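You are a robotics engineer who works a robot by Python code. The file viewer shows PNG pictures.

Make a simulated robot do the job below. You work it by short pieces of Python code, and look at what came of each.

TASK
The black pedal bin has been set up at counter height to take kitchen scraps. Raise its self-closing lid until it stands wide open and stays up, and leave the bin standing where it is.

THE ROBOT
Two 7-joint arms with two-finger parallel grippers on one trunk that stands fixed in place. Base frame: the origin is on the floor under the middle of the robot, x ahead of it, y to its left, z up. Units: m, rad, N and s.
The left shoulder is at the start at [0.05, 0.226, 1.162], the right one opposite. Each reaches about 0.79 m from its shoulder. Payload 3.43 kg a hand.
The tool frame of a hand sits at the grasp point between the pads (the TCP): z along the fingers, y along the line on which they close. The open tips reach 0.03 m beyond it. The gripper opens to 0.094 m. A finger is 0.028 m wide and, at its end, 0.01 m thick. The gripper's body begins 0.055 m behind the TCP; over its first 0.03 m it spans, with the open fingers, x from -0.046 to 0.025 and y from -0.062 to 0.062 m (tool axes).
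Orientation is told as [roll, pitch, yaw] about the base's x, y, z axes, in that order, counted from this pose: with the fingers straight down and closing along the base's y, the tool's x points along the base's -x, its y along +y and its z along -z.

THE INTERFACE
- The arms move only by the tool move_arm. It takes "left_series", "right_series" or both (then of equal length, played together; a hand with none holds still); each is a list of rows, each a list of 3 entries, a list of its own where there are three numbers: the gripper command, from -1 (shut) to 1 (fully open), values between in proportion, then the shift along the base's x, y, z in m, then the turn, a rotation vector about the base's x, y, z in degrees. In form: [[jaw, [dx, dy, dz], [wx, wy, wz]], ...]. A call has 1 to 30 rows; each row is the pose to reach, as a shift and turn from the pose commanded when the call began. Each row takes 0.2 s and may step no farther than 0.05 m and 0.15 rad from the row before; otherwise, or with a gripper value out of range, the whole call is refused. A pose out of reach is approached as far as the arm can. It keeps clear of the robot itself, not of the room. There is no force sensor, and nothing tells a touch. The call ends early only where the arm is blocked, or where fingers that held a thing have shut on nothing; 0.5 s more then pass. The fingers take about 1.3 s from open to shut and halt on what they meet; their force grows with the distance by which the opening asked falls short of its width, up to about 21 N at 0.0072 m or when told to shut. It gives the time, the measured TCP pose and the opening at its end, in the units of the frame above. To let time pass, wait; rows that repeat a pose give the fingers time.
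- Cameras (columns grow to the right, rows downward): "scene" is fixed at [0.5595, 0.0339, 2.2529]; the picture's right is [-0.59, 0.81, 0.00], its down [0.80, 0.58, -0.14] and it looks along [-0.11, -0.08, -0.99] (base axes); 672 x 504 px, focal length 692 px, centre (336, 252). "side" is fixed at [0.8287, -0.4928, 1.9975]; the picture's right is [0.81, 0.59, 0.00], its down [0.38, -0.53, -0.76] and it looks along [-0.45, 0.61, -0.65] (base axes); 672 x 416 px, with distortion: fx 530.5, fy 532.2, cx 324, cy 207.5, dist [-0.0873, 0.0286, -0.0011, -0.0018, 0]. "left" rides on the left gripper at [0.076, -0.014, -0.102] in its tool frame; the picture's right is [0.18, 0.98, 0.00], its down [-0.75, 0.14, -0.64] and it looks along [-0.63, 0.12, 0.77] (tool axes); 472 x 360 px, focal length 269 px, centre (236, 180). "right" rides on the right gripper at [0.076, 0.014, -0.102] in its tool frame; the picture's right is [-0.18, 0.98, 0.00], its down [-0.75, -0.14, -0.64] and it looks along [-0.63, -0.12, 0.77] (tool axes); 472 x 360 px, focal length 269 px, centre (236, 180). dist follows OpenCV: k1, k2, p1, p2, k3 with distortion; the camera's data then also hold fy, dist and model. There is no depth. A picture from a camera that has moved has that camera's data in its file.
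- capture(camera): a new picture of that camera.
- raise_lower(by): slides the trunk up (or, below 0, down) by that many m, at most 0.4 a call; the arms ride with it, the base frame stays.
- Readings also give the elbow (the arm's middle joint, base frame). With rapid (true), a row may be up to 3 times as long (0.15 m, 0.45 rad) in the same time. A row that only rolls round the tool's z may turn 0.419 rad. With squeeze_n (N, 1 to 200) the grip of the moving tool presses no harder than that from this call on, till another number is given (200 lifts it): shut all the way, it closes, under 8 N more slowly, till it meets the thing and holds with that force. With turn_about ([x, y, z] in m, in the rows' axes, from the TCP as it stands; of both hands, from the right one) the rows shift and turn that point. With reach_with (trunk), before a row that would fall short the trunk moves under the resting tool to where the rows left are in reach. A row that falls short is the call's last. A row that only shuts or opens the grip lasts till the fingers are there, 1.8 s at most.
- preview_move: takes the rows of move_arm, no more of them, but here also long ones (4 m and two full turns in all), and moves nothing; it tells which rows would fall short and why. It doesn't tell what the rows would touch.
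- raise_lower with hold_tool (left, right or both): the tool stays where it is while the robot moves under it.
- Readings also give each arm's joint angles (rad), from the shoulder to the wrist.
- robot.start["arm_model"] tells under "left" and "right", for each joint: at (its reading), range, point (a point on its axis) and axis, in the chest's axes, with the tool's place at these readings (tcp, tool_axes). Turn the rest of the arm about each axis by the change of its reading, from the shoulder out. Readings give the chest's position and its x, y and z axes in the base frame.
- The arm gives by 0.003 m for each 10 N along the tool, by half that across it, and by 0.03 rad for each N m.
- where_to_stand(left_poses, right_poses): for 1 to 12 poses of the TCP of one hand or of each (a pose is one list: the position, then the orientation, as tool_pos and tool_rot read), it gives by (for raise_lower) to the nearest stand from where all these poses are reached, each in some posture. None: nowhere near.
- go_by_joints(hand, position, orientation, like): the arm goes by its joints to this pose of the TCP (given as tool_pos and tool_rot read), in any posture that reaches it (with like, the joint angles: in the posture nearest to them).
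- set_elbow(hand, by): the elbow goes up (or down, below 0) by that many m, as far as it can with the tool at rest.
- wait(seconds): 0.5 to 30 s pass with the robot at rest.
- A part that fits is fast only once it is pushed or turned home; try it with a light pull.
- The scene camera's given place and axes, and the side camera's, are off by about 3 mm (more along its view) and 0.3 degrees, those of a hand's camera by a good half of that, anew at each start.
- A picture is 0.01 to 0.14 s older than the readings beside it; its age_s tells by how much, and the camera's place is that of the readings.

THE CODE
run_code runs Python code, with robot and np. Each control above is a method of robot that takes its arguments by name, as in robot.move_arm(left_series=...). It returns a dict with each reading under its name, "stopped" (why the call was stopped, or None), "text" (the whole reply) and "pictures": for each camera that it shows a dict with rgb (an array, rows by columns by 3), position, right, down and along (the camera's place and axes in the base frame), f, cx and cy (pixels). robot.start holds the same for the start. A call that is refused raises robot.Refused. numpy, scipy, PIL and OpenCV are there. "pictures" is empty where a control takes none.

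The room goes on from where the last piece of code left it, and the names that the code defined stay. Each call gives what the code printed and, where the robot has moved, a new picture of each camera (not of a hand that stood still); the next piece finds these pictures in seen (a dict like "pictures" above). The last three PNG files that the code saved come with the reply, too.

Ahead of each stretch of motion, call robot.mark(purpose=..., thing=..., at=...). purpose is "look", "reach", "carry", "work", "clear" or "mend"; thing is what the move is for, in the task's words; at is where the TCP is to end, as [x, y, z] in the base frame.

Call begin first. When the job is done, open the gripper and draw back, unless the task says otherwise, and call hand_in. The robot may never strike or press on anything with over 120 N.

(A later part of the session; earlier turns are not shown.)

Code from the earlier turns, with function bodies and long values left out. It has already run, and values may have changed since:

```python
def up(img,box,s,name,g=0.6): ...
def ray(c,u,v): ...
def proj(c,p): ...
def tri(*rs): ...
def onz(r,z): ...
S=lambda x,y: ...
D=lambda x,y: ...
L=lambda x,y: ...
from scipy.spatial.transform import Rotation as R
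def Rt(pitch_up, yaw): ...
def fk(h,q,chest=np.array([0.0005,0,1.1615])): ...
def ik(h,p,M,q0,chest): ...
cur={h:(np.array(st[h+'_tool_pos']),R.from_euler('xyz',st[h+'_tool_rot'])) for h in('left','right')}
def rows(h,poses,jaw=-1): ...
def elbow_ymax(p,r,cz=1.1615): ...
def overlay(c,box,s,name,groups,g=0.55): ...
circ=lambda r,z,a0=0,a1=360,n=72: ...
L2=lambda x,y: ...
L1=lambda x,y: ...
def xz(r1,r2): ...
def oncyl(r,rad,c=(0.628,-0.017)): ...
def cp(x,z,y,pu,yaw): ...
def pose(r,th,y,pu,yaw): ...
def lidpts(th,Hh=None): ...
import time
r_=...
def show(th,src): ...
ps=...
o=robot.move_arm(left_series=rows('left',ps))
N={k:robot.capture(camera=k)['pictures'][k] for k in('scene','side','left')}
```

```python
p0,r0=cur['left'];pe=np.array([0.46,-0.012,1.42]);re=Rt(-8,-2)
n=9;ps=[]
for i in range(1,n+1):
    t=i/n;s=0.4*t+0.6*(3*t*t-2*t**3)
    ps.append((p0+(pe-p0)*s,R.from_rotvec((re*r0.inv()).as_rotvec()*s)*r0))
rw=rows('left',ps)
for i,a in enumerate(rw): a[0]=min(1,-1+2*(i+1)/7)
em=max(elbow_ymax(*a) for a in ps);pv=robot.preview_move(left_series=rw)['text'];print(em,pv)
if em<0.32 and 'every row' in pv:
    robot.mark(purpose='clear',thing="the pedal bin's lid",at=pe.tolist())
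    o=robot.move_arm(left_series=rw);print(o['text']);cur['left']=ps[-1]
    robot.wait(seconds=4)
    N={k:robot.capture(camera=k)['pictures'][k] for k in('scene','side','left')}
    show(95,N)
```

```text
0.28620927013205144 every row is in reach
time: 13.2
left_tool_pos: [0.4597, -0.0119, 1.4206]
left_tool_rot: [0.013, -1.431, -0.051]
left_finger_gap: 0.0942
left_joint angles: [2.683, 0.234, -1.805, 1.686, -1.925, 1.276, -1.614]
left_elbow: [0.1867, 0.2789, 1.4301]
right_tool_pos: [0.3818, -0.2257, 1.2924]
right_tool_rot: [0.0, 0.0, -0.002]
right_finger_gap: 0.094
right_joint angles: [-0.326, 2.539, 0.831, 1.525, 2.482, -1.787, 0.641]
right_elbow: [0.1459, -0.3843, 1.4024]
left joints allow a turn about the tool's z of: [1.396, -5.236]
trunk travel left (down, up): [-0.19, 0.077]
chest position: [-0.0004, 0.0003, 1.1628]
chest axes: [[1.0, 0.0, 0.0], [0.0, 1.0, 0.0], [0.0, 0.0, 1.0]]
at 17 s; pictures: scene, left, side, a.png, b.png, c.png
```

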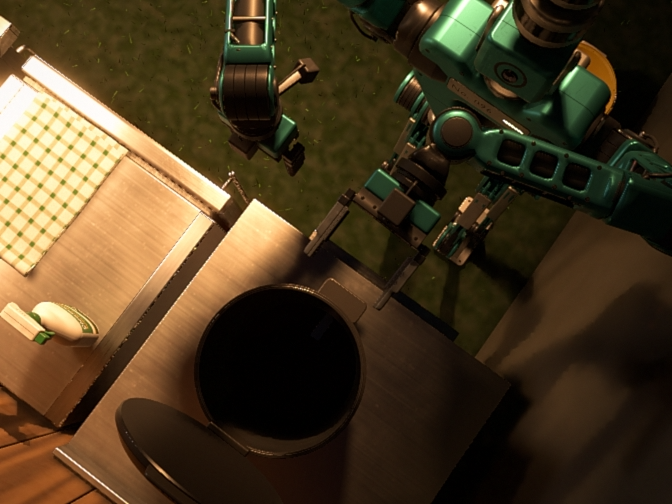

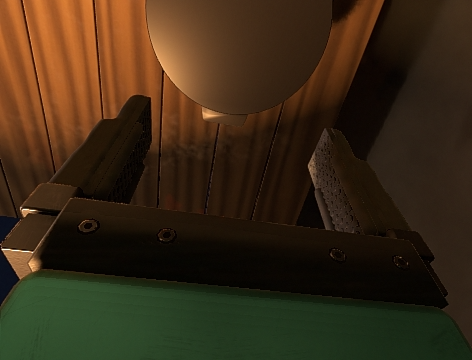

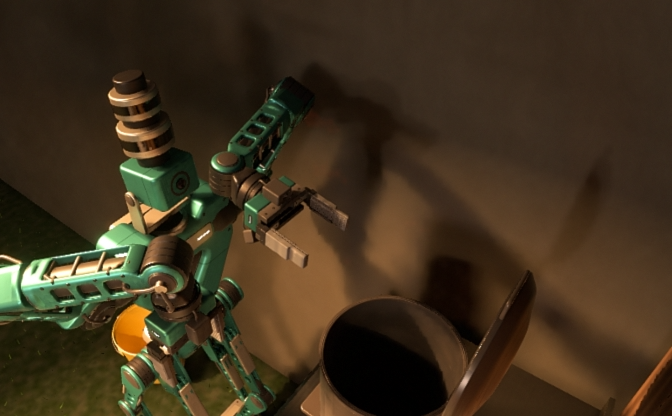

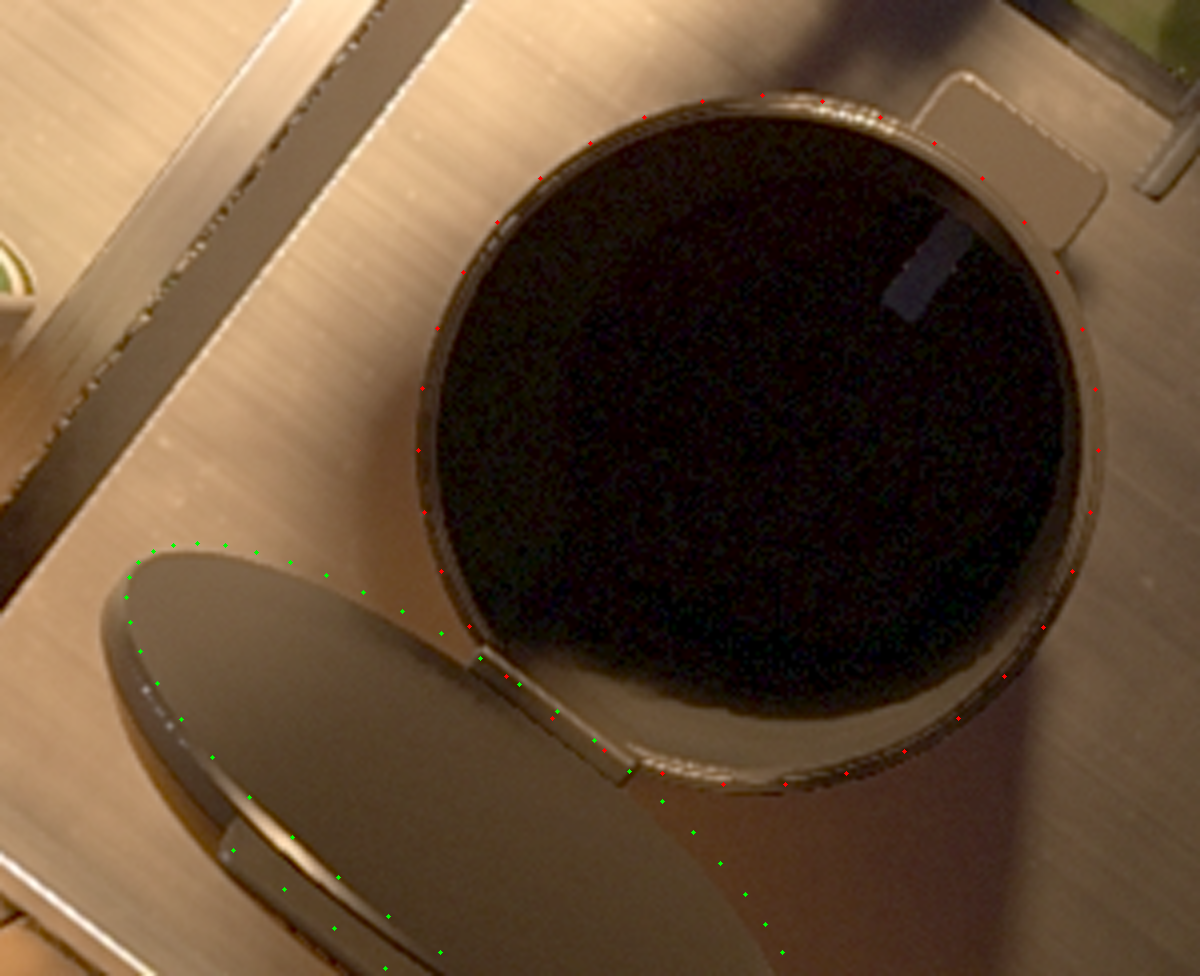

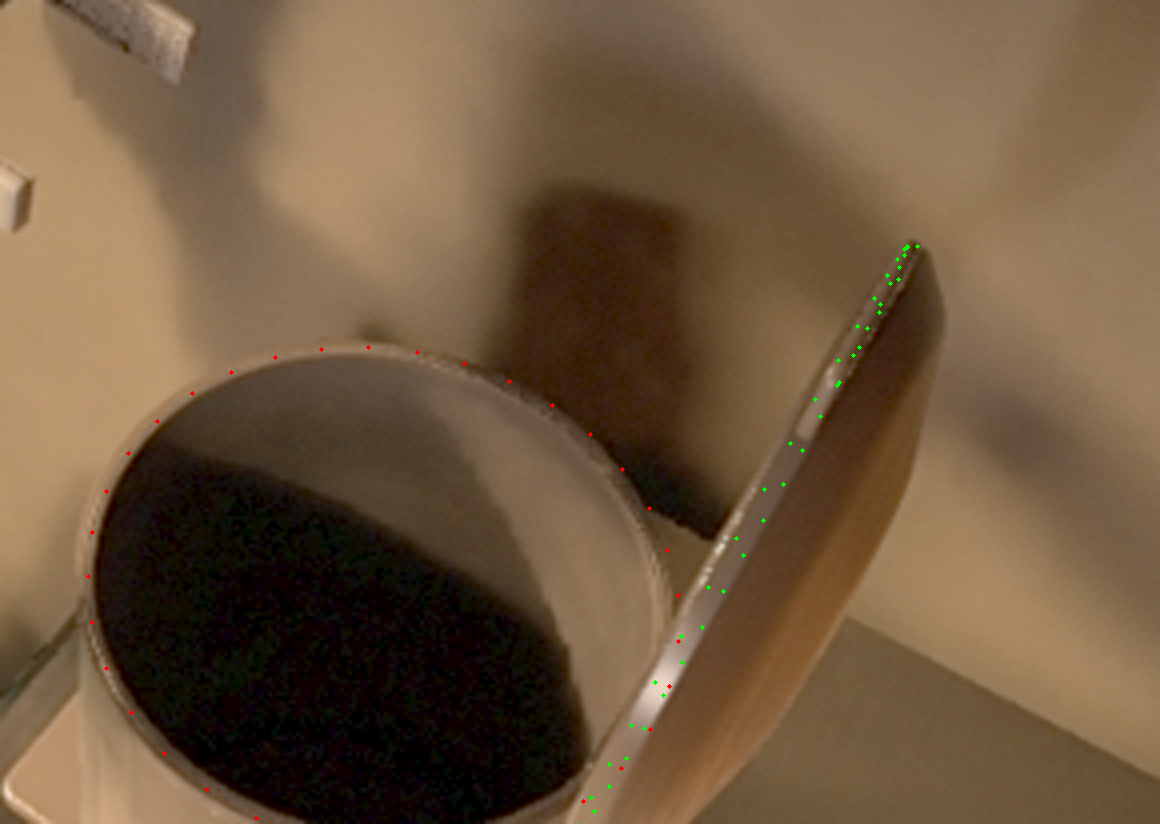

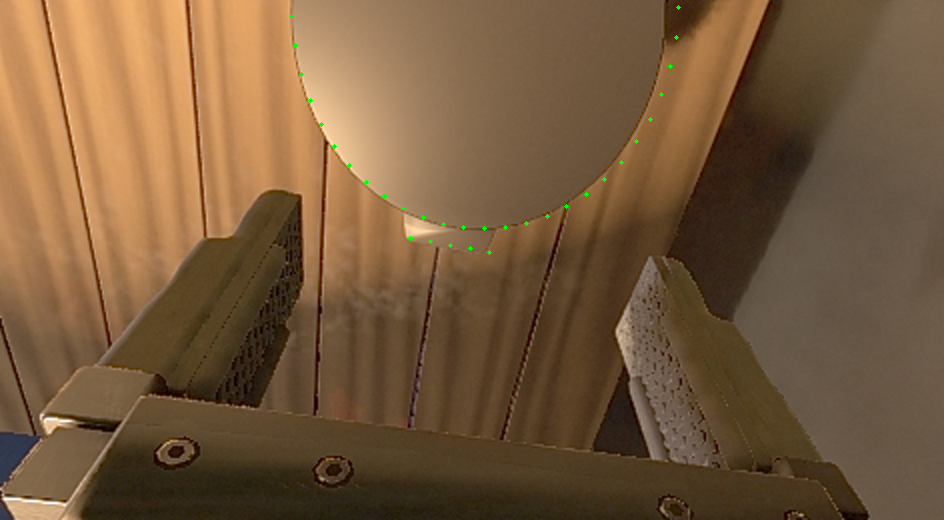

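Request:
hand_in()

```text
Handed in.
```

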